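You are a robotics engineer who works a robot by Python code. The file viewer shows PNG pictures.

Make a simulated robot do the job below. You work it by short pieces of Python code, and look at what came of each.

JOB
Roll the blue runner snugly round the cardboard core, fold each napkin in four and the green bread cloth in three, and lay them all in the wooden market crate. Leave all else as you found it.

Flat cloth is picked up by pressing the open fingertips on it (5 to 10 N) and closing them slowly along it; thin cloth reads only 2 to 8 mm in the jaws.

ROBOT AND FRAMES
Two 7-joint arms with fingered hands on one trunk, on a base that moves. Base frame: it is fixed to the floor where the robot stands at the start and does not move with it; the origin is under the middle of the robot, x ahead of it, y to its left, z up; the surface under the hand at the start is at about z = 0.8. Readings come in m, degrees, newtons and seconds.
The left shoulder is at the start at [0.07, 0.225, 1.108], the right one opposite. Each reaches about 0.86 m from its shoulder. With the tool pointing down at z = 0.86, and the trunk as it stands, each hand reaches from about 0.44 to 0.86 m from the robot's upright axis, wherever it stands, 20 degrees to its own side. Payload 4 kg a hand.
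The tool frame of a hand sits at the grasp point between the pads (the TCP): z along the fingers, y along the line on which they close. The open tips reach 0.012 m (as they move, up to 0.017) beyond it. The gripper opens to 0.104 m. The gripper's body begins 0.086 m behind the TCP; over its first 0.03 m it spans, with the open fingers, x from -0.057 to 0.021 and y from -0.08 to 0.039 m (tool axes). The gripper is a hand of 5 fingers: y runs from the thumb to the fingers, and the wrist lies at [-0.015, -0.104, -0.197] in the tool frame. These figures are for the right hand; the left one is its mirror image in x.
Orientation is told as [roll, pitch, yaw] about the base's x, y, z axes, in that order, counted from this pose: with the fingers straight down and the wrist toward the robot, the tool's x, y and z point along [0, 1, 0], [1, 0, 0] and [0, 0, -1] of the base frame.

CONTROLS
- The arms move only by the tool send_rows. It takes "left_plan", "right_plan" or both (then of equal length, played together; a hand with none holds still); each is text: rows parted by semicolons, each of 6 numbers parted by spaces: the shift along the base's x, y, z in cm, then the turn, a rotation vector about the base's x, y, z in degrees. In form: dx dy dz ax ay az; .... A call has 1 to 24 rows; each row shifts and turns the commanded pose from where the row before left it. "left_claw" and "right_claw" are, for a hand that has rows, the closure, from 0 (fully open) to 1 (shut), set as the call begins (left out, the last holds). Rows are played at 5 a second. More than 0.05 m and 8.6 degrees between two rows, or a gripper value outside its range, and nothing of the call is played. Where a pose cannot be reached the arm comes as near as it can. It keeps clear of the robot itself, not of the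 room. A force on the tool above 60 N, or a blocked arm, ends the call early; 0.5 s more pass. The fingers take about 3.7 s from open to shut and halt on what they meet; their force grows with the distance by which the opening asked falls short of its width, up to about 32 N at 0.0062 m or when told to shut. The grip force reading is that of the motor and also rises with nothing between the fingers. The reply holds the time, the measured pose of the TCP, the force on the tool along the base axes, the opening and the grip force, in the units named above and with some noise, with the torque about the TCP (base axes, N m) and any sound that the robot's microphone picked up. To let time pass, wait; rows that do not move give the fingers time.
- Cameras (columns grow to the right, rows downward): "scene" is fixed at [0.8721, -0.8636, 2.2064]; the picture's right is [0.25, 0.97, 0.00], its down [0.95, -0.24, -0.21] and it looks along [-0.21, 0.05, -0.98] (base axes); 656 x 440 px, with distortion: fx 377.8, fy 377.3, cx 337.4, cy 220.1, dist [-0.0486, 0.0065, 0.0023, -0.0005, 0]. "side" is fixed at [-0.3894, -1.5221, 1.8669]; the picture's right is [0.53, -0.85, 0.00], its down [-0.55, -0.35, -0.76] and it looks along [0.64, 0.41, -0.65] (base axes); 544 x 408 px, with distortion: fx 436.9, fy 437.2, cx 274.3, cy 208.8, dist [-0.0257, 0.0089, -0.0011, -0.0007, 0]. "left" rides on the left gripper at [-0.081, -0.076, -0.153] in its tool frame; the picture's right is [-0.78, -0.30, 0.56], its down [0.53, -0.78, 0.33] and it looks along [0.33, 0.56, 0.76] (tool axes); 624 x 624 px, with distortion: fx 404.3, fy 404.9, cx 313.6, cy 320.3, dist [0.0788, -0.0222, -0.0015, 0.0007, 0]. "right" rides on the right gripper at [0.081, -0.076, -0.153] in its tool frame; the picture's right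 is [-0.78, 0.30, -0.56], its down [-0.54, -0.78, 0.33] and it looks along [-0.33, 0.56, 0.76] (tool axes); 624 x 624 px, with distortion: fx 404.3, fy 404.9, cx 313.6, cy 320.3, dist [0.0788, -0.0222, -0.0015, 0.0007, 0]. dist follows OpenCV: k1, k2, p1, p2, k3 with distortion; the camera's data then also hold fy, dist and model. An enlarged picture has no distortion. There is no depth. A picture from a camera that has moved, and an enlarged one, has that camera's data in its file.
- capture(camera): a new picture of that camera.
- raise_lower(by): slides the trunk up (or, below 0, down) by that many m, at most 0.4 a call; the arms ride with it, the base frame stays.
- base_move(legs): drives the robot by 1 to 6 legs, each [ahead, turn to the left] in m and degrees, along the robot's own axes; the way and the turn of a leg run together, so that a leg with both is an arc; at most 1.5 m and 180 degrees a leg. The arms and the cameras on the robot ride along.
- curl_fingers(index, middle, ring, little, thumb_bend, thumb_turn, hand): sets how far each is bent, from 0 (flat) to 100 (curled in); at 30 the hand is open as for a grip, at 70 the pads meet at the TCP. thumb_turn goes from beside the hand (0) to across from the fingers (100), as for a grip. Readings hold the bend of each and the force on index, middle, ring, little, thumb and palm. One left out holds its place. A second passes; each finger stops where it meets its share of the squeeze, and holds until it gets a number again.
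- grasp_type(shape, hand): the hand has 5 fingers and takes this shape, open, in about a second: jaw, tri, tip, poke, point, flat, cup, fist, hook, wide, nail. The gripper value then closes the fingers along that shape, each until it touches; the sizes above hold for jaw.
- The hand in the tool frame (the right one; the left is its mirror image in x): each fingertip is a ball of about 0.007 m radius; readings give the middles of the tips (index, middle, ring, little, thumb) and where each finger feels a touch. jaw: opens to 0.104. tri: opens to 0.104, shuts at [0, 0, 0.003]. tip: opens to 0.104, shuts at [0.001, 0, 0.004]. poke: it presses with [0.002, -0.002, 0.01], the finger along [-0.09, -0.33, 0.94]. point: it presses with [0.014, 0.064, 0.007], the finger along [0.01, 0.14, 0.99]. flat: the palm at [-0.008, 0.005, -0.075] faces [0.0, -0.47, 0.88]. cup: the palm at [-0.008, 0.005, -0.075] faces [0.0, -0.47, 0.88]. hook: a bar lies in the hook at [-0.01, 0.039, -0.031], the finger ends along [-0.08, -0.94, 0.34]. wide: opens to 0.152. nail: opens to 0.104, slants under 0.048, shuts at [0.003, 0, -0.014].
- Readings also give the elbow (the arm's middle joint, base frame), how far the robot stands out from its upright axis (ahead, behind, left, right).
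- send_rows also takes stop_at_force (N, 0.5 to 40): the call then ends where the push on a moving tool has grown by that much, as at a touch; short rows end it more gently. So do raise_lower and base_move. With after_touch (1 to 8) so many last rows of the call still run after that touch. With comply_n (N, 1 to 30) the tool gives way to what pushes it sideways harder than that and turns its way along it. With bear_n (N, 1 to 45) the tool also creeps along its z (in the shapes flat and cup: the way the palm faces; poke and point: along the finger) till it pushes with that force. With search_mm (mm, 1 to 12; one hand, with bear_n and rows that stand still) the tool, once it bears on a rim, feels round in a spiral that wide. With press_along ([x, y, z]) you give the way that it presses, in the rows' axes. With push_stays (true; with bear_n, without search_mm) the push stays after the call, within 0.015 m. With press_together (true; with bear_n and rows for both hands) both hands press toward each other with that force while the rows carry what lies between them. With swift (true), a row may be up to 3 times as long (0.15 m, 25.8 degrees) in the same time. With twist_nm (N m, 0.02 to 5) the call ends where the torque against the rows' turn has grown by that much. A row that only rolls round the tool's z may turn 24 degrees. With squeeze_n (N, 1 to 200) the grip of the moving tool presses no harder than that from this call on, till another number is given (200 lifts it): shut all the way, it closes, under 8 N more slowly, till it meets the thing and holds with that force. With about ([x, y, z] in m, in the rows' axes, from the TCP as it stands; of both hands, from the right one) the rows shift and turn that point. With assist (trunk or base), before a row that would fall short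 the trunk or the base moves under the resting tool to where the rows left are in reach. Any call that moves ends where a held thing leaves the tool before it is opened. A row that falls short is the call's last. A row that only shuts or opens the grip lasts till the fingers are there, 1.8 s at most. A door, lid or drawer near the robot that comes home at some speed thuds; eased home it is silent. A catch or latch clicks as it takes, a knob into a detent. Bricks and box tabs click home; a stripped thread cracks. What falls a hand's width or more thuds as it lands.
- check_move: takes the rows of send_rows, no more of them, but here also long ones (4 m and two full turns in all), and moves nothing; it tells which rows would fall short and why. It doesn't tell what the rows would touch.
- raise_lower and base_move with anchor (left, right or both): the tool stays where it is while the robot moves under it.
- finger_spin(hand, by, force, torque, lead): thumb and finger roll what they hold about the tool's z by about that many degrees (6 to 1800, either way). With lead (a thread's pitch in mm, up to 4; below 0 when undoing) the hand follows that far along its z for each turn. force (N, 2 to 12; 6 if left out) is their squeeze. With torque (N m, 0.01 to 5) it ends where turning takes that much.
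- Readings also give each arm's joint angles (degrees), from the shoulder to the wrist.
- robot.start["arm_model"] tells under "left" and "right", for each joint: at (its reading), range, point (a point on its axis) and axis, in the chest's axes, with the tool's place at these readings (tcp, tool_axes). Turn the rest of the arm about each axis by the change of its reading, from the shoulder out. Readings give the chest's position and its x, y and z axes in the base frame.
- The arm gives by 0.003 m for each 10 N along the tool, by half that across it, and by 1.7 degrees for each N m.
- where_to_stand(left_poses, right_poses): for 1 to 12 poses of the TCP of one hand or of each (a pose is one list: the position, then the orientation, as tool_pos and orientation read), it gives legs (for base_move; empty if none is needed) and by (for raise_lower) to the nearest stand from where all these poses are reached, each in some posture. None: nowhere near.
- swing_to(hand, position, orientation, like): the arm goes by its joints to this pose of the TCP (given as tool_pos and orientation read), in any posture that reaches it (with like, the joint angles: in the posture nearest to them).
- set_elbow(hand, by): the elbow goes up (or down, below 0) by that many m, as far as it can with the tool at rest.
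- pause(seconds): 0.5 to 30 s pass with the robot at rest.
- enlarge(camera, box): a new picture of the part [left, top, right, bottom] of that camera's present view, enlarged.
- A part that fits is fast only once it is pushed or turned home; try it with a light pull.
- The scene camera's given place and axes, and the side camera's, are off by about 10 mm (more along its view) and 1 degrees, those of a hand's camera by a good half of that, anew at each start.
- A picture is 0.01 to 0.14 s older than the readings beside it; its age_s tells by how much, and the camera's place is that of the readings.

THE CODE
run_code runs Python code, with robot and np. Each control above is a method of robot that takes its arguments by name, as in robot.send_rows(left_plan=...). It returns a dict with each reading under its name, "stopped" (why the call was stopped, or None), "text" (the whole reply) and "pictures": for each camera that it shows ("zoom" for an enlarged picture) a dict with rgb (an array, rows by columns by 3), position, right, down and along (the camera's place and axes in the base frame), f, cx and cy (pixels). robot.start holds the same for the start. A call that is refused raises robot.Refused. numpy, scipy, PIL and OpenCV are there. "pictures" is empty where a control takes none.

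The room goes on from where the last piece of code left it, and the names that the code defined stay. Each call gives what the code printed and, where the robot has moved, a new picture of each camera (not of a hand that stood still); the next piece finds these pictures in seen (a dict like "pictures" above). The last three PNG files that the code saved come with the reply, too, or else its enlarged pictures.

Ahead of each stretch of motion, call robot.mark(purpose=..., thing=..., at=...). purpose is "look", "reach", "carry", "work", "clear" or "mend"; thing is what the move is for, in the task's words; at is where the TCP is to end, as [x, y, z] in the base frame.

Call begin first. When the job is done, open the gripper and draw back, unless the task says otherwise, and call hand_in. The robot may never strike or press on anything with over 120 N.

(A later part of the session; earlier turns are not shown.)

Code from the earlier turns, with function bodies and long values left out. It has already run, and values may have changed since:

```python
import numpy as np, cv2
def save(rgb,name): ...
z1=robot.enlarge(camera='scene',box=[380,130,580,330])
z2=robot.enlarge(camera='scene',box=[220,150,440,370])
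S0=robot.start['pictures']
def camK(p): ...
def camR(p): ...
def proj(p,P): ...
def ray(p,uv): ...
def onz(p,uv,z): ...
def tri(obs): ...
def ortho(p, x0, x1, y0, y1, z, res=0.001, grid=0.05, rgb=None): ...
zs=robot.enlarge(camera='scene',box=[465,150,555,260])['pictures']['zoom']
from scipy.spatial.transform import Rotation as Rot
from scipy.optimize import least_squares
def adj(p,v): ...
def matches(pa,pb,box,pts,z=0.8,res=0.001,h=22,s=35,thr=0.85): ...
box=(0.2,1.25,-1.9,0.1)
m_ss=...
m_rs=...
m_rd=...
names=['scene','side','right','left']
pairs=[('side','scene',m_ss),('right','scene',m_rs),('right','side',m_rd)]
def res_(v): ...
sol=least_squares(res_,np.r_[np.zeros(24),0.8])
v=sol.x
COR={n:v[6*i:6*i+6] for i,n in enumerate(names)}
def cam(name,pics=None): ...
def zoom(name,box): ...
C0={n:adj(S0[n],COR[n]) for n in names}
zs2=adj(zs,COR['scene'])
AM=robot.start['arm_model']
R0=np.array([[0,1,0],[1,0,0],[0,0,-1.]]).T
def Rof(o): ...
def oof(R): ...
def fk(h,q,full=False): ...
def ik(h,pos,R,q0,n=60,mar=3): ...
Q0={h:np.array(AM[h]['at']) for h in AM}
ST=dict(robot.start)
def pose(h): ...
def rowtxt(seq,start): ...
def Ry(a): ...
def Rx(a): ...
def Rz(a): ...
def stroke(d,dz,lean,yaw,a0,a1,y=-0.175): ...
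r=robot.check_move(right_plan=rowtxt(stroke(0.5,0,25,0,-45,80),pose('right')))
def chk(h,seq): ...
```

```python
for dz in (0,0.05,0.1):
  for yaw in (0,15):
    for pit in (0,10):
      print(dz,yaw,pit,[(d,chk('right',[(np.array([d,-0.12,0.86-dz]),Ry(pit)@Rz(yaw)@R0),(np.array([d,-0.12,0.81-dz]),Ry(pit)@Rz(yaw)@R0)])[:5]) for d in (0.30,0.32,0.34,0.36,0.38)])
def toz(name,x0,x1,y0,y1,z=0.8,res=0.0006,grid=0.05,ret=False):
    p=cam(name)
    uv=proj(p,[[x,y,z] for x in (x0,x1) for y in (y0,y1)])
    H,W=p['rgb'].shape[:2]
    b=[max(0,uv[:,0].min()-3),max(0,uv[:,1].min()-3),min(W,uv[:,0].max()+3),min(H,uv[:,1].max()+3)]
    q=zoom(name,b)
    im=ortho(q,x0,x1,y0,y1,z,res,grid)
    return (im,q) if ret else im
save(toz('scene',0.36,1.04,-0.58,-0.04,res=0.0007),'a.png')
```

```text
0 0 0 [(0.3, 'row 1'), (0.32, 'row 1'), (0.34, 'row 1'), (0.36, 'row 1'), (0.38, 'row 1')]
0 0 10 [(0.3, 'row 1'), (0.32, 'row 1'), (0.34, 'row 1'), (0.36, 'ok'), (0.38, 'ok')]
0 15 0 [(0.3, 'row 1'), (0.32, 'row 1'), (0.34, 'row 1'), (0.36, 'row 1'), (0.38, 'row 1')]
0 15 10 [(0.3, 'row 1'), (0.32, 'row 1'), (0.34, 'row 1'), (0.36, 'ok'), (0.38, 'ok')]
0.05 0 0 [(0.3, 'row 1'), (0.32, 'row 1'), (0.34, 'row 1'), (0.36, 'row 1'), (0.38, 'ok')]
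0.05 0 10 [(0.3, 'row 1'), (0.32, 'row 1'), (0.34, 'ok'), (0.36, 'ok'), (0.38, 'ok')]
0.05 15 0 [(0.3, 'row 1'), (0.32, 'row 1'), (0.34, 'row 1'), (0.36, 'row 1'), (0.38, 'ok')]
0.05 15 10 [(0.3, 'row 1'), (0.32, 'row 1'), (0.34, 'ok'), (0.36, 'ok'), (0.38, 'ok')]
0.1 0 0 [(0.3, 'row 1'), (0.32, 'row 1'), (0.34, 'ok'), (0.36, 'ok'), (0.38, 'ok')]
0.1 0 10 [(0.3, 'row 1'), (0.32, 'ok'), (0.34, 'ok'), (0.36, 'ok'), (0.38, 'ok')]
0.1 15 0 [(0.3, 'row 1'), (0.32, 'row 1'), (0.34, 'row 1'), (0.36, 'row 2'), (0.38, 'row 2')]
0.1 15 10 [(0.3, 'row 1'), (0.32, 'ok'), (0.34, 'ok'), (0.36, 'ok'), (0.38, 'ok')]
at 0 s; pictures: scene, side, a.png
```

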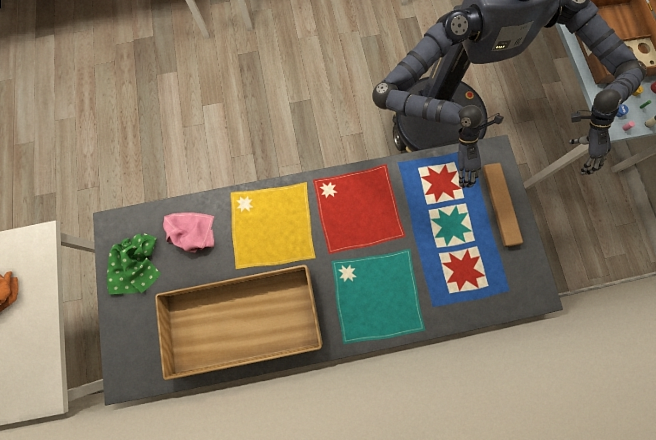

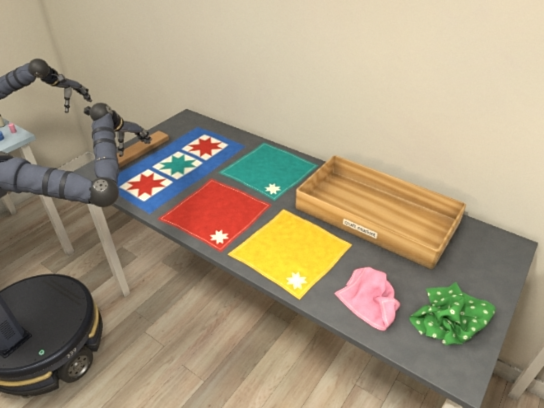

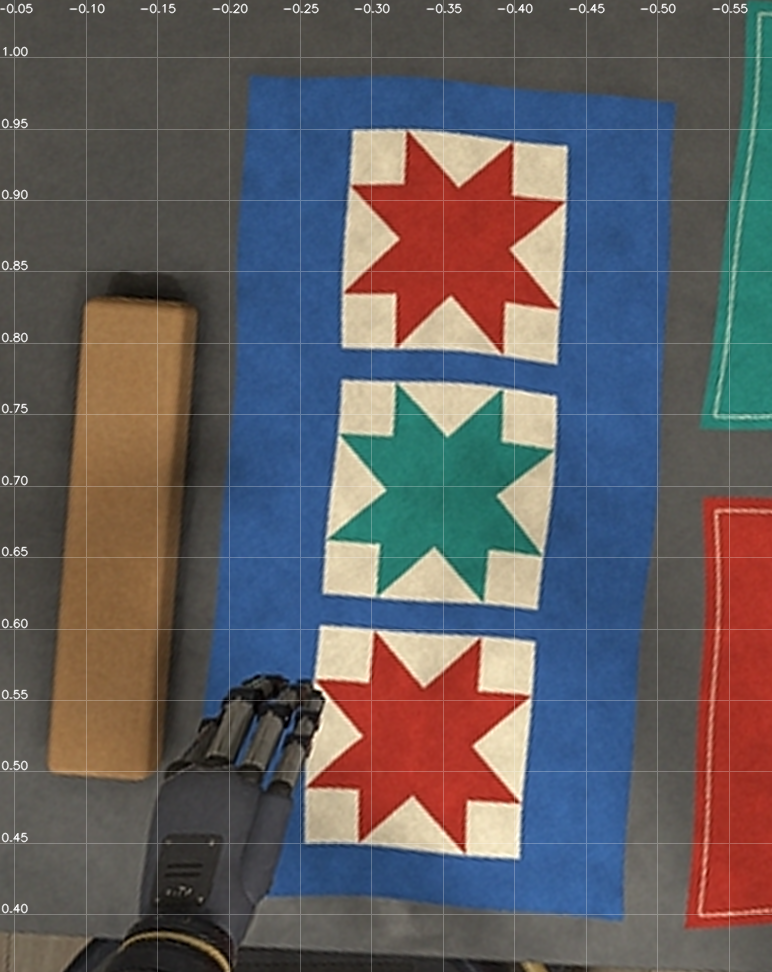

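```python
CMD={}
def upd(r):
    for k,v in r.items():
        if k not in('pictures','text'): ST[k]=v
    return r
def sync(*hs):
    for h in hs or ('left','right'): CMD[h]=pose(h)
def brief(r=None,hs=('left','right')):
    if r is not None and r.get('stopped'): print('STOPPED',r['stopped'])
    for h in hs:
        print(h[0],'pos',ST[h+'_tool_pos'],'ori',ST[h+'_orientation'],'F',ST[h+'_ft_force'],'open',ST[h+'_opening'],'grip',ST[h+'_grip_force'],'ff',ST[h+'_finger forces'])
    if r is not None:
        for k,v in r.items():
            if k not in robot.start and k not in('pictures',): print('  ',k,':',v)
def legs_to(x,y,hd,back=False):
    x0,y0,h0=ST['robot x, y, heading']
    d=np.hypot(x-x0,y-y0);a=np.degrees(np.arctan2(y-y0,x-x0))
    if back: a+=180;d=-d
    w=lambda t:(t+180)%360-180
    return [[0,float(w(a-h0))],[float(d),0],[0,float(w(hd-a))]]
robot.mark(purpose='reach',thing='cardboard core',at=[0.666,-0.134,0.82])
r=upd(robot.raise_lower(by=0.07))
r=upd(robot.base_move(legs=legs_to(0.05,-0.304,-3.6)))
print(r['text']); sync()
```

```text
time: 10.4
left_tool_pos: [0.6528, -0.2546, 1.0733]
left_orientation: [0.1, 0.0, -4.0]
left_ft_force: [-0.8, -0.2, 0.7]
left_moment: [0.17, -0.01, -0.04]
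left_opening: 0.1036
left_grip_force: 0.0
left_shape: jaw
left_bend: [30.0, 30.0, 30.0, 30.0, 30.0, 97.0]
left_finger forces: [0.1, 0.0, 0.0, 0.2, 0.0, 0.0]
left_fingertips: [[-0.0051, 0.0576, 0.0037], [0.0101, 0.0591, 0.0037], [0.0276, 0.0606, -0.0004], [0.0425, 0.0563, -0.0191], [0.0001, -0.0593, 0.0016]]
left_joint angles: [81.6, 26.8, -62.1, 97.0, 51.0, -96.9, 57.3]
left_elbow: [0.439, 0.028, 1.143]
right_tool_pos: [0.5589, -0.6347, 1.0282]
right_orientation: [0.0, 0.0, -3.8]
right_ft_force: [-1.2, -1.3, -0.6]
right_moment: [0.36, -0.09, 0.0]
right_opening: 0.1036
right_grip_force: 0.1
right_shape: jaw
right_bend: [30.0, 30.0, 30.0, 30.0, 30.0, 97.0]
right_finger forces: [0.0, 0.1, 0.0, 0.0, 0.0, 0.0]
right_fingertips: [[0.0063, 0.0585, 0.0033], [-0.0112, 0.0585, 0.0038], [-0.028, 0.0586, 0.0], [-0.043, 0.0572, -0.0189], [-0.0001, -0.0585, 0.0014]]
right_joint angles: [59.1, 61.2, -42.7, 116.2, -121.4, 87.2, -137.2]
right_elbow: [0.236, -0.826, 1.103]
trunk travel left (down, up): [-0.673, 0.267]
robot x, y, heading: [0.0447, -0.3029, -3.6]
stands out: [0.68, 0.27, 0.43, 0.59]
chest position: [0.0454, -0.3053, 1.1778]
chest axes: [[0.9978, -0.0659, 0.0], [0.0659, 0.9978, 0.0005], [0.0, -0.0005, 1.0]]
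at 10 s; pictures: scene, right, left, side
```

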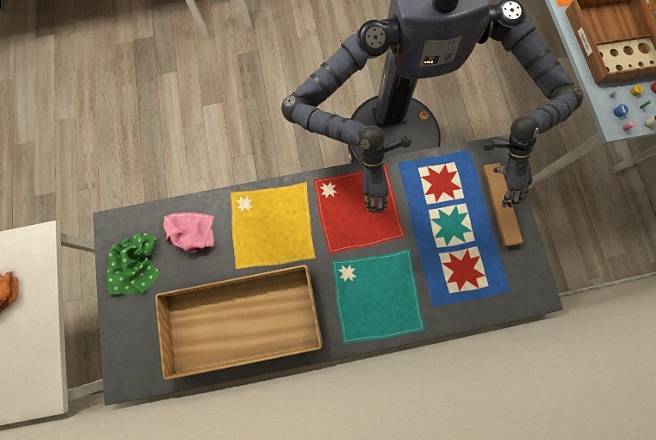

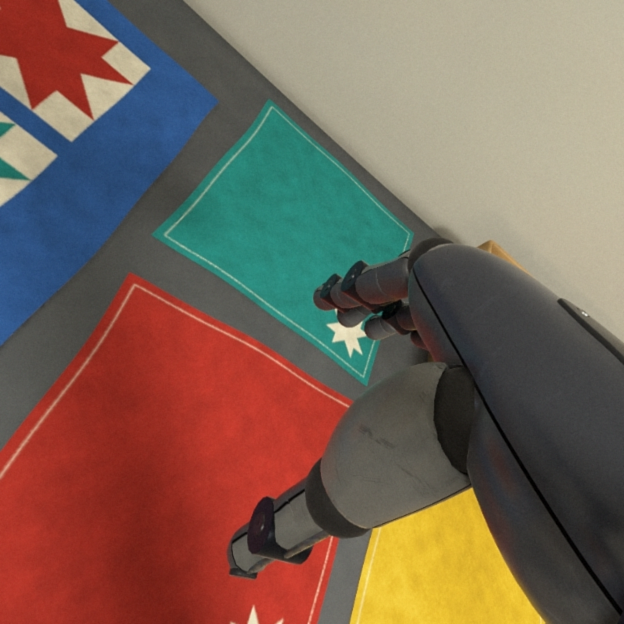

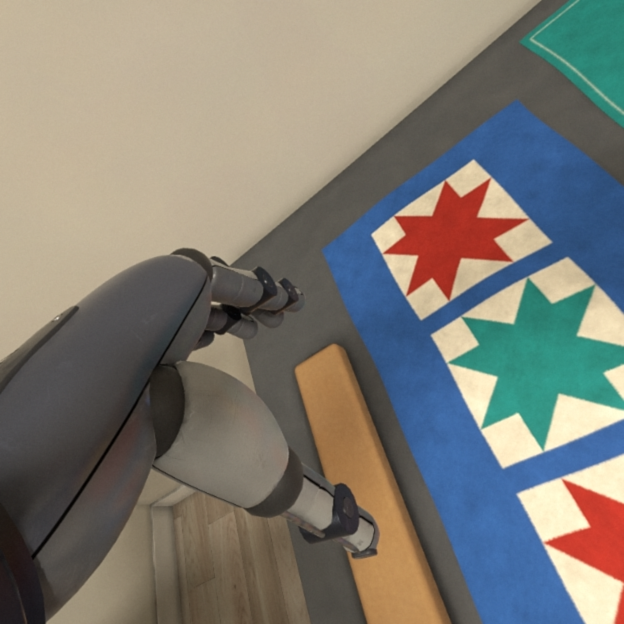

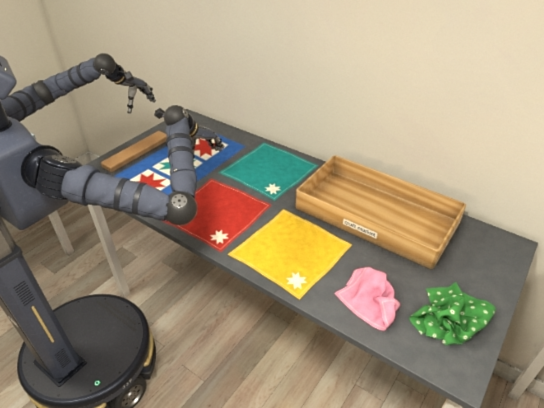

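```python
S1=dict(seen)
def raw_zoom(name,box): return robot.enlarge(camera=name,box=[int(b) for b in box])['pictures']['zoom']
ZA=z1['pictures']['zoom'];ZB=z2['pictures']['zoom']
PAIRS=[('side',S0['side'],'scene',S0['scene'],m_ss)]
def addpair(na,pa,nb,pb,pts,thr=0.85,s=14,h=20):
    A=adj(pa,COR[na]);B=adj(pb,COR[nb])
    m=matches(A,B,box,pts,z=ZT,thr=thr,s=s,h=h)
    print(na,nb,np.round([k[2] for k in m],3).tolist()); PAIRS.append((na,pa,nb,pb,m))
ZT=0.80
addpair('right',S0['right'],'scene',ZA,[(0.987,-0.213),(0.95,-0.285),(0.94,-0.40),(0.797,-0.28),(0.77,-0.28),(0.62,-0.268),(0.87,-0.32),(0.69,-0.30),(0.48,-0.31)])
addpair('right',S1['right'],'scene',ZB,[(0.969,-0.513),(0.94,-0.437),(0.785,-0.43),(0.87,-0.40),(0.74,-0.53),(0.69,-0.533),(1.04,-0.565),(0.655,-1.18)][:7])
addpair('left',S1['left'],'scene',ZA,[(0.987,-0.213),(0.969,-0.513),(0.95,-0.285),(0.94,-0.437),(0.797,-0.28),(0.775,-0.43),(0.62,-0.268),(0.87,-0.32),(0.69,-0.30),(0.58,-0.30),(1.04,-0.565)])
def solveBA():
    global ZT
    def res_(v):
        z=v[-1]; r=[]; V={n:v[6*i:6*i+6] for i,n in enumerate(names)}
        for na,pa,nb,pb,m in PAIRS:
            if not m: continue
            A=onz(adj(pa,V[na]),[k[0] for k in m],z);B=onz(adj(pb,V[nb]),[k[1] for k in m],z)
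            r+=list(((A-B)[:,:2]/0.001).ravel())
        for i,n in enumerate(names):
            s=1 if i<2 else 0.5
            r+=list(v[6*i:6*i+3]/np.radians(0.7*s))+list(v[6*i+3:6*i+6]/(np.array([.007,.007,.014])*s))
        r.append((z-ZP[0])/ZP[1])
        return np.array(r)
    sol=least_squares(res_,np.r_[np.concatenate([COR[n] for n in names]),ZT],loss='soft_l1',f_scale=2); v=sol.x
    for i,n in enumerate(names):
        COR[n]=v[6*i:6*i+6]; print(n,np.round(np.degrees(COR[n][:3]),2),np.round(COR[n][3:],4))
    ZT=v[-1]; print('z',ZT,'rms',np.sqrt(np.mean(sol.fun**2)))
ZP=(0.8,0.01)
solveBA()
zs2=adj(zs,COR['scene']); zsd=zoom('side',[90,120,190,187])
save(zsd['rgb'],'a.png')
save(np.hstack([ortho(zs2,0.45,0.88,-0.25,-0.03,ZT+0.026,0.0005,0.02),ortho(adj(S1['left'],COR['left']),0.45,0.88,-0.25,-0.03,ZT+0.026,0.0005,0.02),ortho(adj(S0['right'],COR['right']),0.45,0.88,-0.25,-0.03,ZT+0.026,0.0005,0.02)]),'b.png')
```

```text
right scene [[0.987, -0.213, 0.003, 0.0, 0.982], [0.95, -0.285, 0.004, -0.001, 0.987], [0.94, -0.4, 0.004, -0.001, 0.979], [0.797, -0.28, 0.003, 0.0, 0.991], [0.77, -0.28, 0.003, 0.0, 0.991], [0.62, -0.268, 0.002, 0.0, 0.99], [0.87, -0.32, 0.003, 0.0, 0.984], [0.69, -0.3, 0.002, 0.0, 0.992], [0.48, -0.31, 0.001, 0.0, 0.991]]
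right scene [[0.969, -0.513, 0.002, 0.001, 0.978], [0.94, -0.437, 0.003, 0.001, 0.991], [0.785, -0.43, 0.003, 0.001, 0.99], [0.87, -0.4, 0.003, 0.001, 0.991], [0.74, -0.53, 0.002, 0.001, 0.948], [0.69, -0.533, 0.002, 0.001, 0.96], [1.04, -0.565, 0.003, 0.0, 0.943]]
left scene [[0.987, -0.213, 0.0, 0.01, 0.982], [0.969, -0.513, 0.001, 0.006, 0.988], [0.95, -0.285, 0.0, 0.008, 0.99], [0.94, -0.437, 0.001, 0.006, 0.992], [0.797, -0.28, -0.002, 0.007, 0.985], [0.775, -0.43, -0.001, 0.004, 0.983], [0.62, -0.268, -0.004, 0.005, 0.987], [0.87, -0.32, -0.001, 0.007, 0.989], [0.69, -0.3, -0.003, 0.005, 0.992], [0.58, -0.3, -0.004, 0.004, 0.989]]
scene [-0.49 -0.33 -0.56] [ 0.0071 -0.0008 -0.0062]
side [ 0.2  -0.07 -0.15] [-0.0001  0.0018 -0.0097]
right [ 0.22  0.08 -0.09] [0.0017 0.0001 0.0084]
left [0.37 0.28 0.18] [-0.0003  0.0011 -0.0036]
z 0.796436712626212 rms 0.5469994242669122
at 10 s; pictures: a.png, b.png
```

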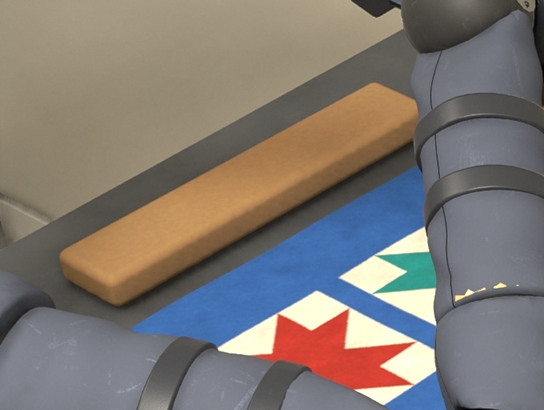

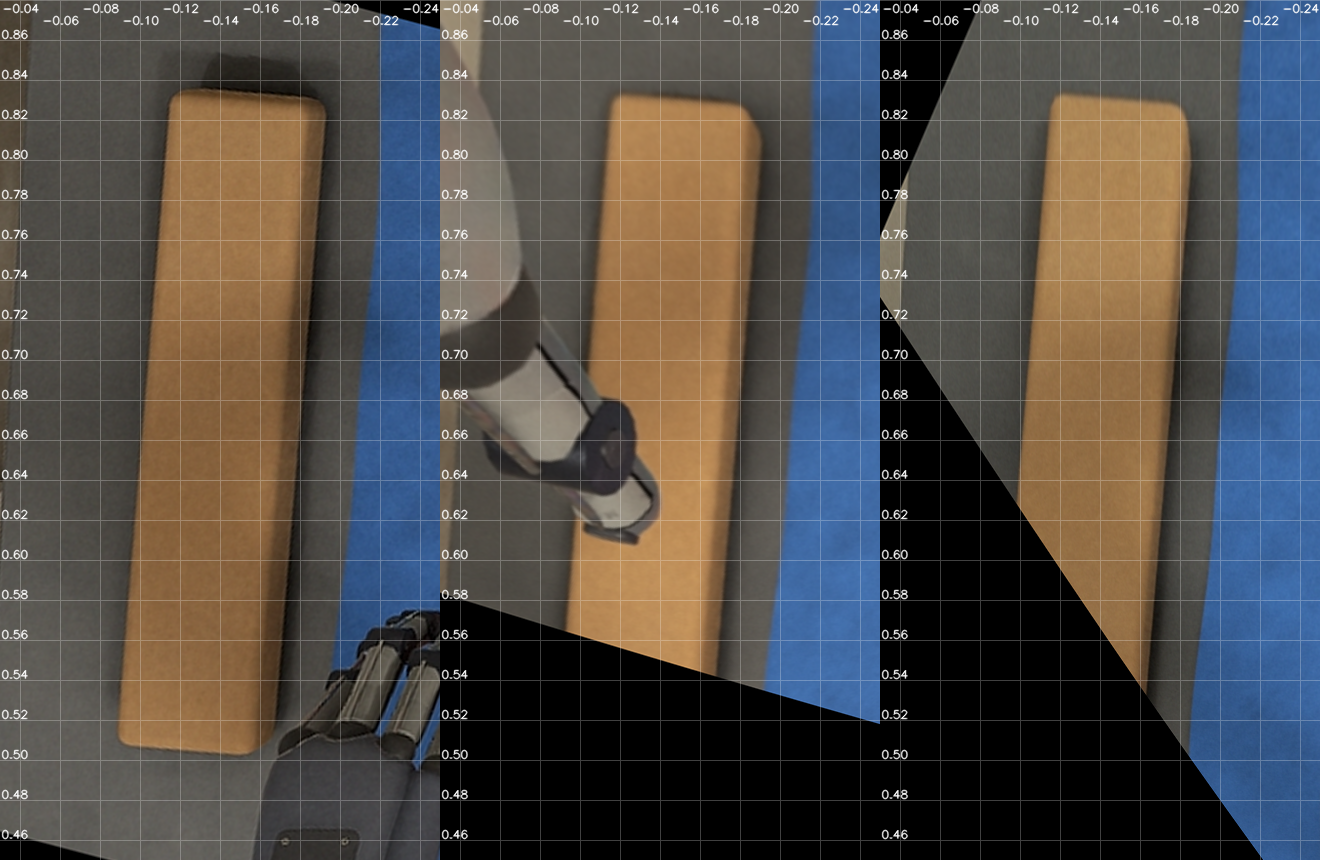

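```python
from scipy.interpolate import PchipInterpolator
def plan(W,step=0.04,ang=7.5,start=None,ease=True):
    # W: {hand:[(pos,R),...]} equal numbers of waypoints -> {hand:[poses]}
    hs=list(W);n=len(W[hs[0]])
    K={h:[(start or CMD)[h]]+[(np.array(p,float),R) for p,R in W[h]] for h in hs}
    dur=[max(max(np.linalg.norm(K[h][i+1][0]-K[h][i][0])/step,np.degrees(Rot.from_matrix(K[h][i+1][1]@K[h][i][1].T).magnitude())/ang,0.3) for h in hs) for i in range(n)]
    T=np.r_[0,np.cumsum(dur)];tt=np.linspace(0,T[-1],400);D={}
    for h in hs:
        P=PchipInterpolator(T,np.array([k[0] for k in K[h]]))(tt)
        q=Rot.from_matrix(np.array([k[1] for k in K[h]])).as_quat()
        for i in range(1,len(q)):
            if q[i]@q[i-1]<0:q[i]*=-1
        D[h]=(P,Rot.from_quat(PchipInterpolator(T,q)(tt)))
    c=np.max([np.maximum(np.linalg.norm(np.diff(D[h][0],axis=0),axis=1)/step,np.degrees((D[h][1][1:]*D[h][1][:-1].inv()).magnitude())/ang) for h in hs],0)
    s=np.r_[0,np.cumsum(c+1e-9)];N=max(1,int(np.ceil(s[-1]-1e-3)))
    w=np.ones(N)
    if ease and N>=3: w=np.r_[0.5,np.ones(N-1),0.5]
    u=np.cumsum(w)/w.sum()*s[-1];idx=np.clip(np.round(np.interp(u,s,np.arange(400))).astype(int),0,399)
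    return {h:[(D[h][0][i],D[h][1][int(i)].as_matrix()) for i in idx] for h in hs}
def check(SEQ,verbose=True):
    n=len(next(iter(SEQ.values())));ii=np.unique(np.round(np.linspace(0,n-1,min(n,24))).astype(int))
    r=robot.check_move(**{h+'_plan':rowtxt([SEQ[h][i] for i in ii],CMD[h]) for h in SEQ})
    bad=[l for l in r['text'].split('\n') if 'fall short' in l]
    if bad and verbose: print('CHECK',len(ii),'rows:',[b[:330] for b in bad])
    return not bad
def play(SEQ,claw=None,chk_=True,**kw):
    if chk_ and not check(SEQ): raise RuntimeError('out of reach')
    n=len(next(iter(SEQ.values())));k=int(np.ceil(n/24));r=None
    for j,ii in enumerate(np.array_split(np.arange(n),k)):
        a={h+'_plan':rowtxt([SEQ[h][i] for i in ii],CMD[h]) for h in SEQ}
        if claw is not None and j==0:
            for h in SEQ:
                c=claw.get(h) if isinstance(claw,dict) else claw
                if c is not None: a[h+'_claw']=float(c)
        r=upd(robot.send_rows(**a,**kw))
        for h in SEQ: CMD[h]=SEQ[h][ii[-1]]
        if r['stopped']:
            print('STOPPED',r['stopped']); sync(*SEQ); break
    return r
def go(W,claw=None,step=0.04,ang=7.5,chk_=True,**kw): return play(plan(W,step,ang),claw,chk_,**kw)
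def hold(hs,n=3,claw=None,**kw): return play({h:[CMD[h]]*n for h in hs},claw,False,**kw)
def Y(a,pit=0): return Rz(a)@Ry(pit)@R0
Rc=Y(-94.6)
S=plan({'left':[((0.665,-0.136,0.89),Rc),((0.665,-0.136,0.82),Rc)]})
print(check(S),len(S['left']))
robot.mark(purpose='reach',thing='cardboard core',at=[0.665,-0.136,0.82])
r=play(S,claw=0.08); brief(r,['left']); print(ST['left_fingertips'])
```

```text
True 16
l pos [0.6649, -0.1356, 0.8208] ori [0.1, 0.1, -94.6] F [0.0, 0.4, -0.6] open 0.0967 grip 0.1 ff [0.0, 0.1, 0.0, 0.0, 0.0, 0.1]
   left joints allow a turn about the tool's z of : [40.0, -170.0]
[[-0.0058, 0.0545, 0.0045], [0.0104, 0.0548, 0.0043], [0.0274, 0.0565, -0.0001], [0.0426, 0.052, -0.0173], [0.0, -0.0561, 0.0027]]
at 15 s; pictures: scene, left, side
```

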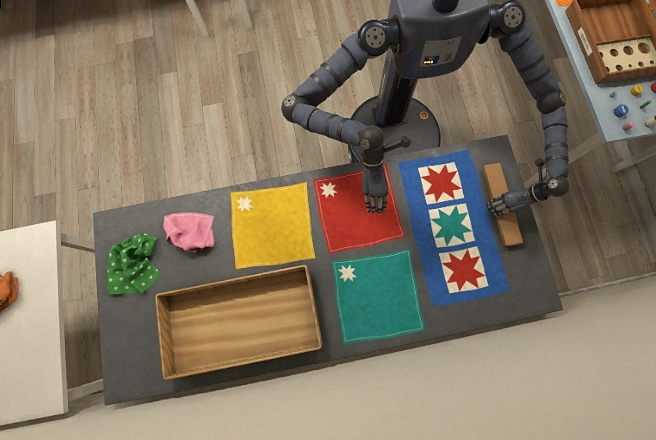

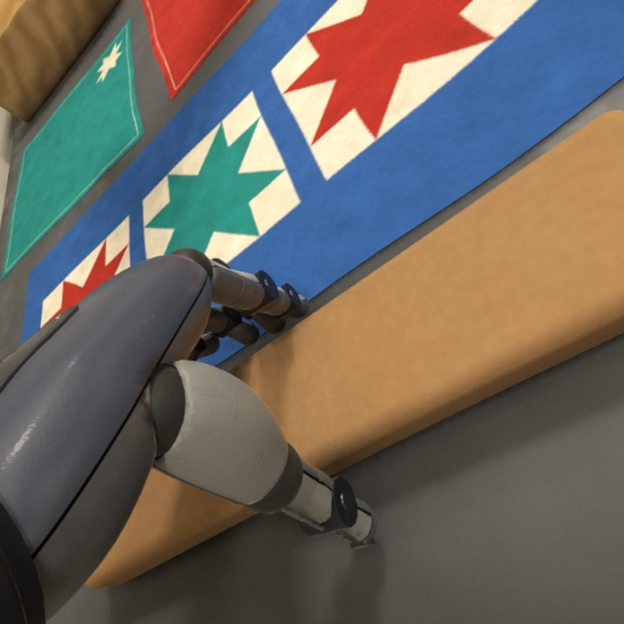

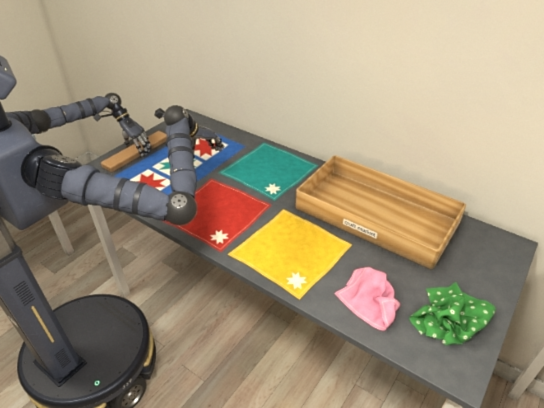

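```python
S2=dict(seen)
addpair('left',S2['left'],'scene',ZA,[(0.797,-0.29),(0.775,-0.43),(0.62,-0.268),(0.69,-0.30),(0.58,-0.30),(0.61,-0.415),(0.70,-0.39),(0.53,-0.29),(0.69,-0.533),(0.74,-0.53)],s=18)
solveBA()
robot.mark(purpose='reach',thing='cardboard core',at=[0.665,-0.136,0.82])
r=hold(['left'],1,claw=1.0,squeeze_n=14); brief(r,['left']); print(ST['left_fingertips'])
```

```text
left scene [[0.775, -0.43, -0.007, 0.007, 0.982], [0.62, -0.268, -0.005, 0.006, 0.979], [0.69, -0.3, -0.006, 0.006, 0.918], [0.58, -0.3, -0.005, 0.006, 0.991], [0.61, -0.415, -0.005, 0.008, 0.985], [0.7, -0.39, -0.006, 0.007, 0.978], [0.53, -0.29, -0.005, 0.005, 0.932], [0.69, -0.533, -0.006, 0.008, 0.917], [0.74, -0.53, -0.007, 0.009, 0.928]]
scene [-0.53 -0.31 -0.64] [ 0.0033  0.0011 -0.005 ]
side [ 0.21 -0.14 -0.2 ] [ 0.0013  0.0029 -0.0102]
right [ 0.33  0.06 -0.11] [0.0058 0.0017 0.0096]
left [0.28 0.12 0.16] [ 0.0025 -0.0016 -0.0036]
z 0.7968856301027584 rms 0.568441030366904
l pos [0.665, -0.1354, 0.8202] ori [0.1, 0.2, -94.6] F [0.4, -0.5, -0.6] open 0.064 grip 14.1 ff [7.9, 3.9, 1.3, 0.0, 13.0, 0.1]
   left_mean force : [0.07, -0.05, -0.74]
   left_touch : [[-0.0067, 0.0341, 0.0038], [0.0113, 0.0329, 0.004], [0.0266, 0.0327, 0.0005], None, [0.0004, -0.0355, 0.003]]
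   right_mean force : [-1.32, -1.56, -0.27]
   left joints allow a turn about the tool's z of : [40.0, -170.0]
[[-0.0055, 0.0376, 0.0044], [0.0111, 0.0388, 0.0038], [0.027, 0.0387, -0.0003], [0.0431, 0.042, -0.0127], [0.0, -0.0408, 0.0026]]
at 17 s; pictures: scene, left, side
```

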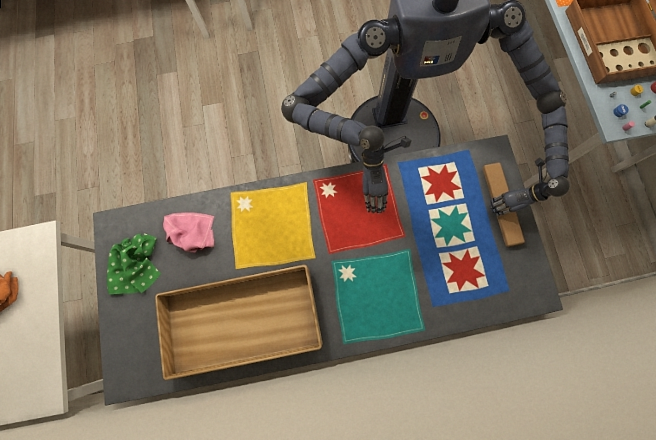

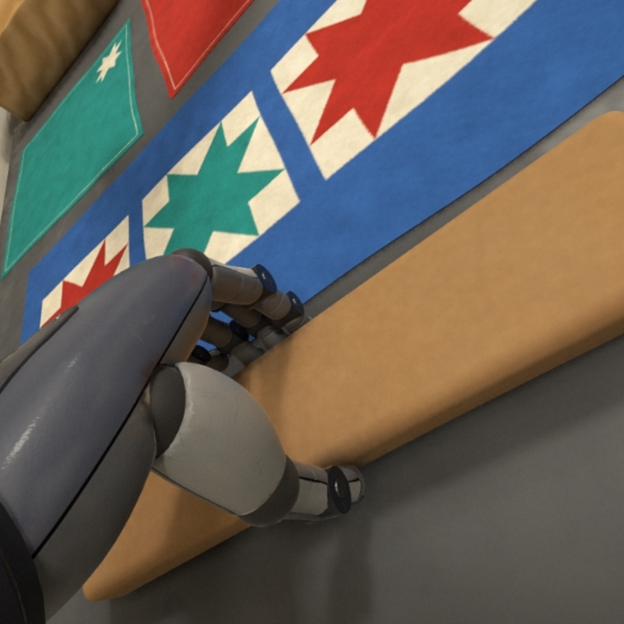

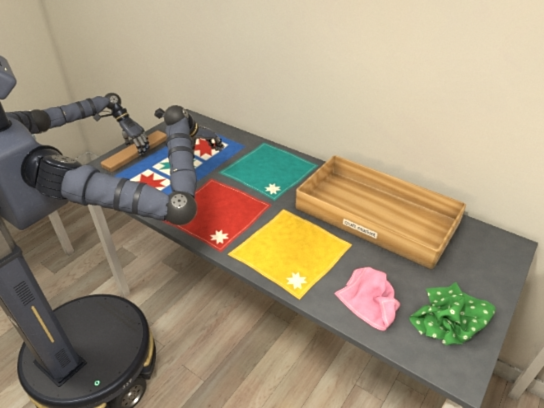

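```python
a=toz('scene',0.37,0.88,-0.53,-0.05,z=ZT+0.001,res=0.0007,grid=0.02)
b=toz('scene',0.37,0.88,-0.25,-0.05,z=ZT+0.026,res=0.0007,grid=0.02)
c=ortho(cam('left'),0.37,0.88,-0.25,-0.05,ZT+0.026,0.0007,0.02)
save(np.hstack([a,b,c]),'a.png')
```

```text
at 17 s; pictures: a.png
```

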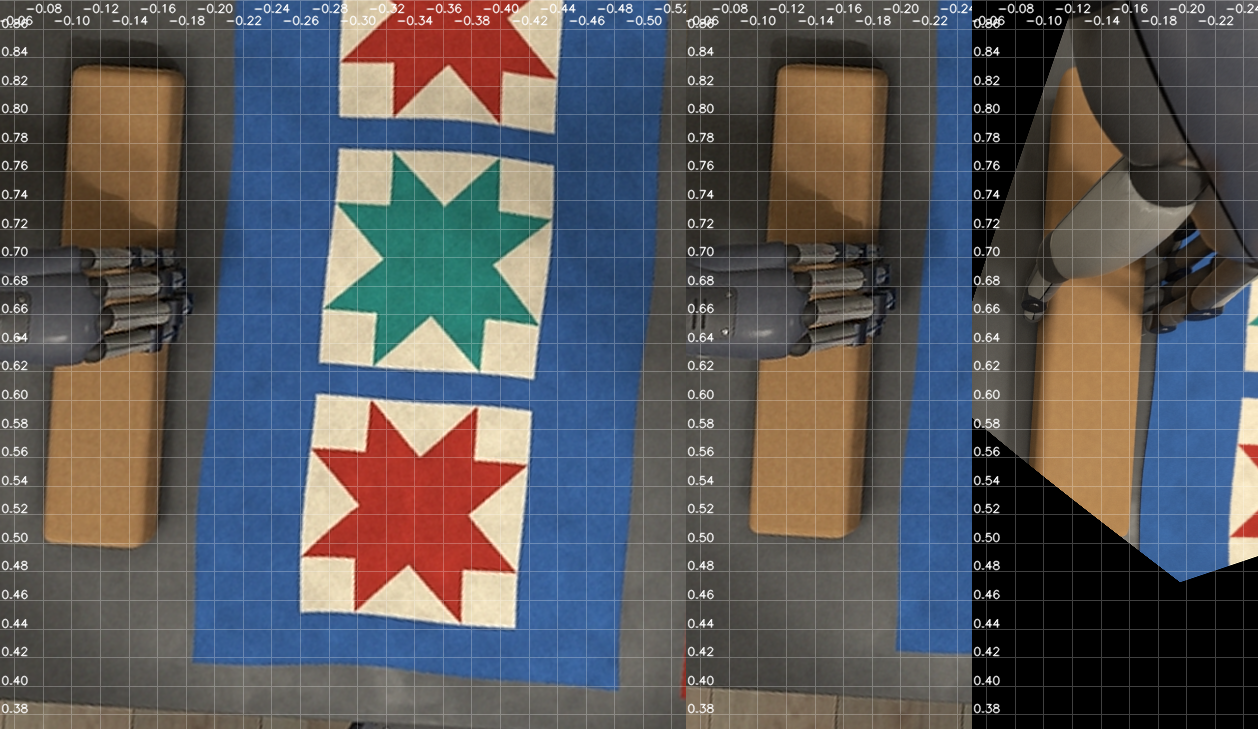

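```python
np.set_printoptions(suppress=True,linewidth=170)
for na,pa,nb,pb,m in PAIRS:
    A=onz(adj(pa,COR[na]),[k[0] for k in m],ZT);B=onz(adj(pb,COR[nb]),[k[1] for k in m],ZT)
    print(na,nb,np.round((A-B)[:,:2].mean(0)*1000,1),np.round((A-B)[:,:2].std(0)*1000,1))
pl=cam('left'); q=dict(pl)
tips=np.array(ST['left_fingertips']); p,R=pose('left')
im=np.ascontiguousarray(pl['rgb']).copy()
for uv in proj(pl,p+tips@R.T): cv2.circle(im,tuple(int(round(a)) for a in uv),3,(255,0,0),1)
save(cv2.resize(im[270:570,200:450],None,fx=3,fy=3,interpolation=cv2.INTER_CUBIC),'a.png')
print(ZA['f'],ZA['cx'],ZA['cy'])
zz=zoom('scene',[395,140,535,260]); 
save(np.hstack([ortho(zz,0.37,0.7,-0.36,-0.15,ZT,0.0005,0.02),ortho(adj(ZA,COR['scene']),0.37,0.7,-0.36,-0.15,ZT,0.0005,0.02),ortho(pl,0.37,0.7,-0.36,-0.15,ZT,0.0005,0.02)]),'b.png')
```

```text
side scene [ 0. -0.] [0.7 0.8]
right scene [-0.1  0.2] [0.3 0.3]
right scene [ 0.1 -0.2] [0.5 0.2]
left scene [-0. -0.] [0.3 0.5]
left scene [ 0. -0.] [0.2 0.5]
817.9 12.5 201.0
at 17 s; pictures: a.png, b.png
```

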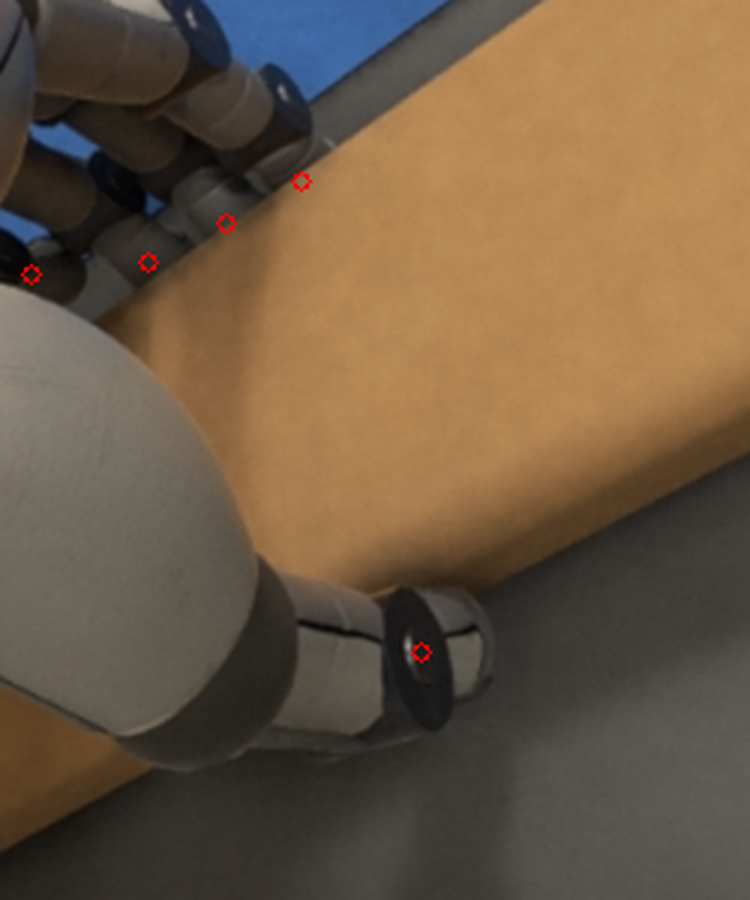

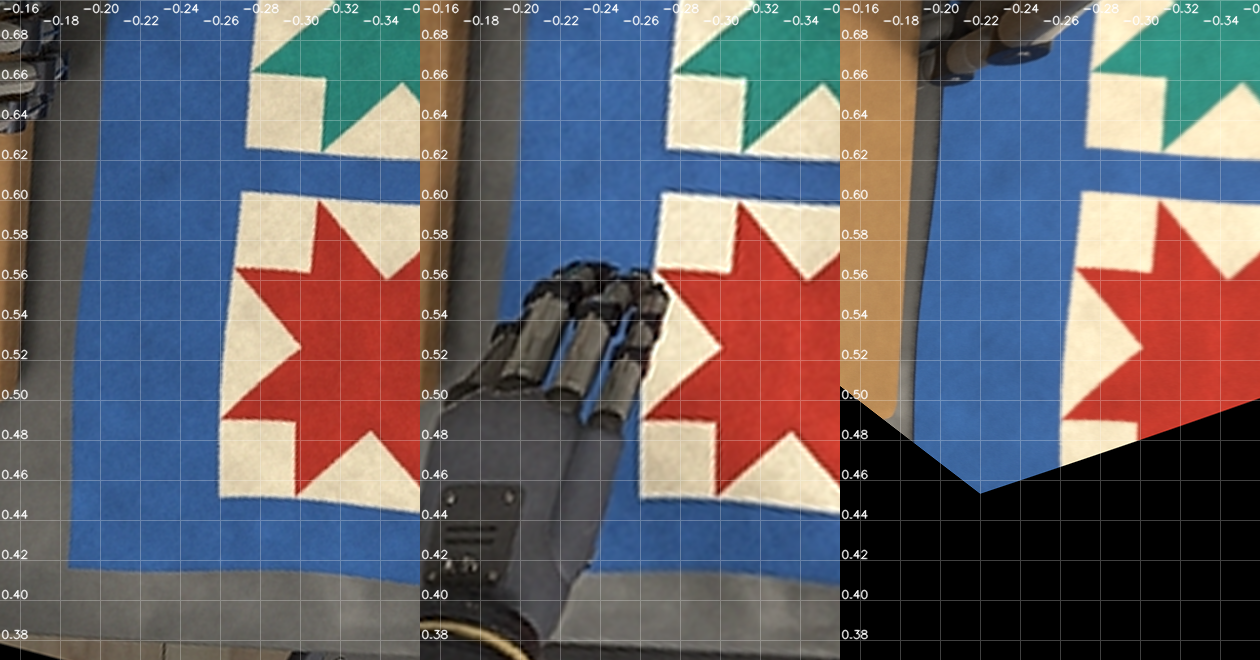

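```python
robot.mark(purpose='carry',thing='cardboard core',at=[0.561,-0.347,0.822])
Rp=Y(-4.8)
r=go({'left':[((0.665,-0.136,0.86),Rc),((0.61,-0.25,0.885),Y(-50)),((0.561,-0.347,0.86),Rp),((0.561,-0.347,0.828),Rp)]})
brief(r,['left'])
save(toz('scene',0.37,0.75,-0.55,-0.12,z=ZT+0.02,res=0.0006,grid=0.02),'a.png')
```

```text
l pos [0.5605, -0.347, 0.8276] ori [-0.3, 0.1, -4.7] F [0.7, -0.2, -1.5] open 0.0634 grip 14.0 ff [7.2, 4.2, 2.0, 0.0, 13.4, 0.0]
   left_touch : [[-0.0066, 0.0332, 0.0045], [0.0113, 0.0321, 0.0053], [0.027, 0.0324, 0.0], None, [0.0003, -0.0365, 0.0033]]
   left joints allow a turn about the tool's z of : [220.0, -40.0]
at 21 s; pictures: scene, left, side, a.png
```

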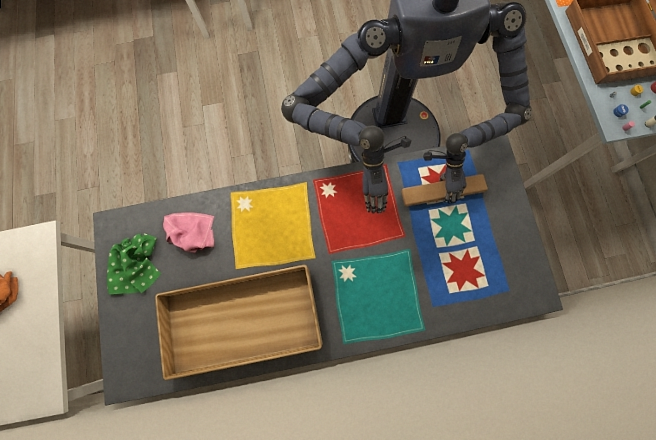

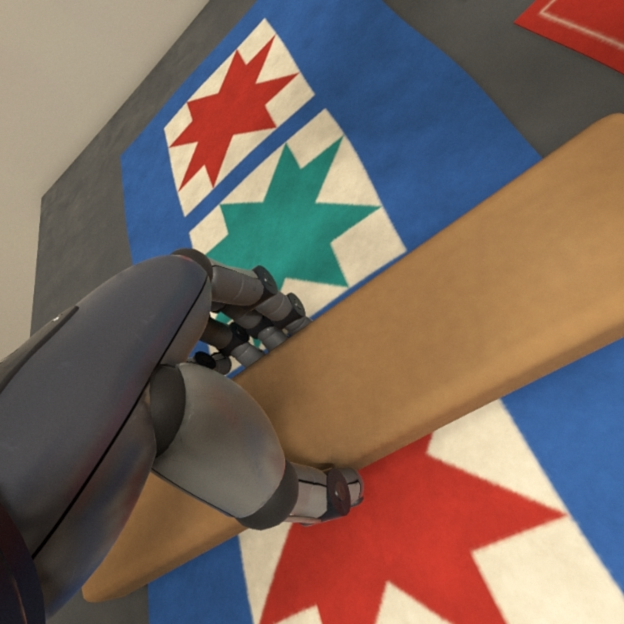

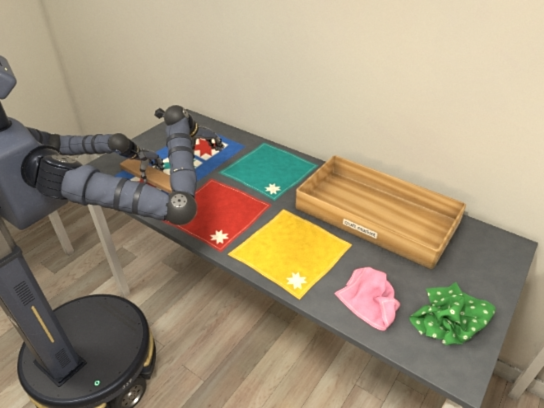

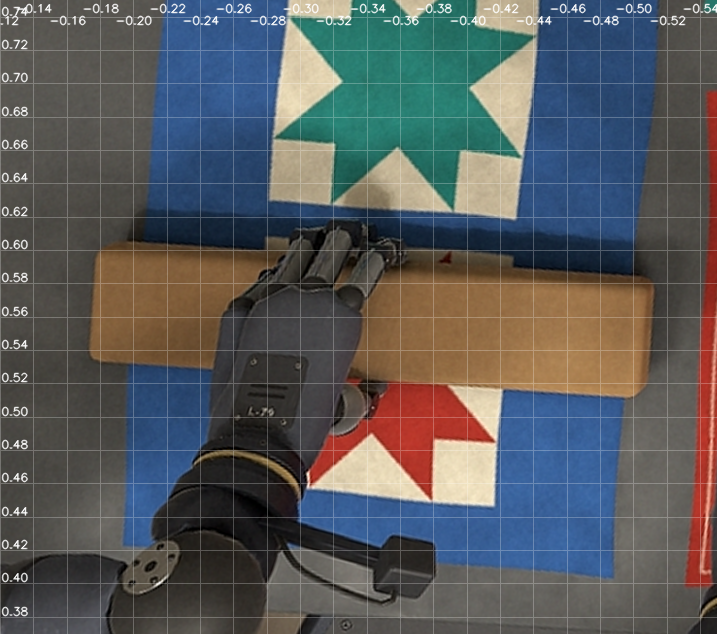

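```python
r=go({'left':[((0.561,-0.347,0.8215),Rp)]}); brief(r,['left'])
robot.mark(purpose='clear',thing='cardboard core',at=[0.561,-0.347,0.86])
r=hold(['left'],1,claw=0.15)
r=go({'left':[((0.558,-0.345,0.862),Rp)]})
u=np.array([np.cos(np.radians(-3.6)),np.sin(np.radians(-3.6)),0]); w=np.array([-u[1],u[0],0]); ez=np.array([0,0,1.])
cl=np.array([0.416,-0.186,0]);cr=np.array([0.397,-0.483,0])
pl_=cl+0.031*u-0.036*w; pr_=cr+0.033*u+0.036*w
Rr=Y(-3.6)
robot.mark(purpose='reach',thing='blue runner',at=list(pl_+0.81*ez))
W={'left':[(pl_+0.02*u+0.865*ez,Rr),(pl_+0.82*ez,Rr)],'right':[(pr_+0.02*u-0.02*w+0.89*ez,Rr),(pr_+0.82*ez,Rr)]}
r=go(W,claw=0.66,squeeze_n=200); brief(r); print(ST['left_fingertips'],ST['right_fingertips'])
```

```text
l pos [0.5613, -0.3466, 0.8221] ori [-0.3, 0.2, -4.7] F [0.2, -0.3, -2.3] open 0.0634 grip 14.0 ff [7.2, 4.1, 2.0, 0.0, 13.3, 0.0]
   left_touch : [[-0.0061, 0.0331, 0.0037], [0.0109, 0.0334, 0.0041], [0.0271, 0.0329, -0.0002], None, [-0.0001, -0.0357, 0.0034]]
   left joints allow a turn about the tool's z of : [220.0, -40.0]
l pos [0.4444, -0.2233, 0.8202] ori [0.1, -0.1, -3.9] F [0.4, 0.1, -0.2] open 0.0343 grip 0.1 ff [0.0, 0.0, 0.0, 0.0, 0.1, 0.0]
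r pos [0.4326, -0.4487, 0.8199] ori [0.0, -0.1, -3.8] F [-0.4, -1.0, -0.1] open 0.0353 grip 0.1 ff [0.0, 0.1, 0.0, 0.0, 0.0, 0.0]
   left joints allow a turn about the tool's z of : [270.0, -20.0]
   right joints allow a turn about the tool's z of : [30.0, -70.0]
[[-0.0063, 0.0245, 0.0041], [0.0106, 0.024, 0.0038], [0.0269, 0.0252, 0.0], [0.0435, 0.0277, -0.0117], [-0.0002, -0.0259, 0.0029]] [[0.0064, 0.0246, 0.0039], [-0.0106, 0.0232, 0.0037], [-0.0272, 0.0244, -0.0002], [-0.0416, 0.0282, -0.0115], [-0.0002, -0.0252, 0.0027]]
at 26 s; pictures: scene, right, left, side
```

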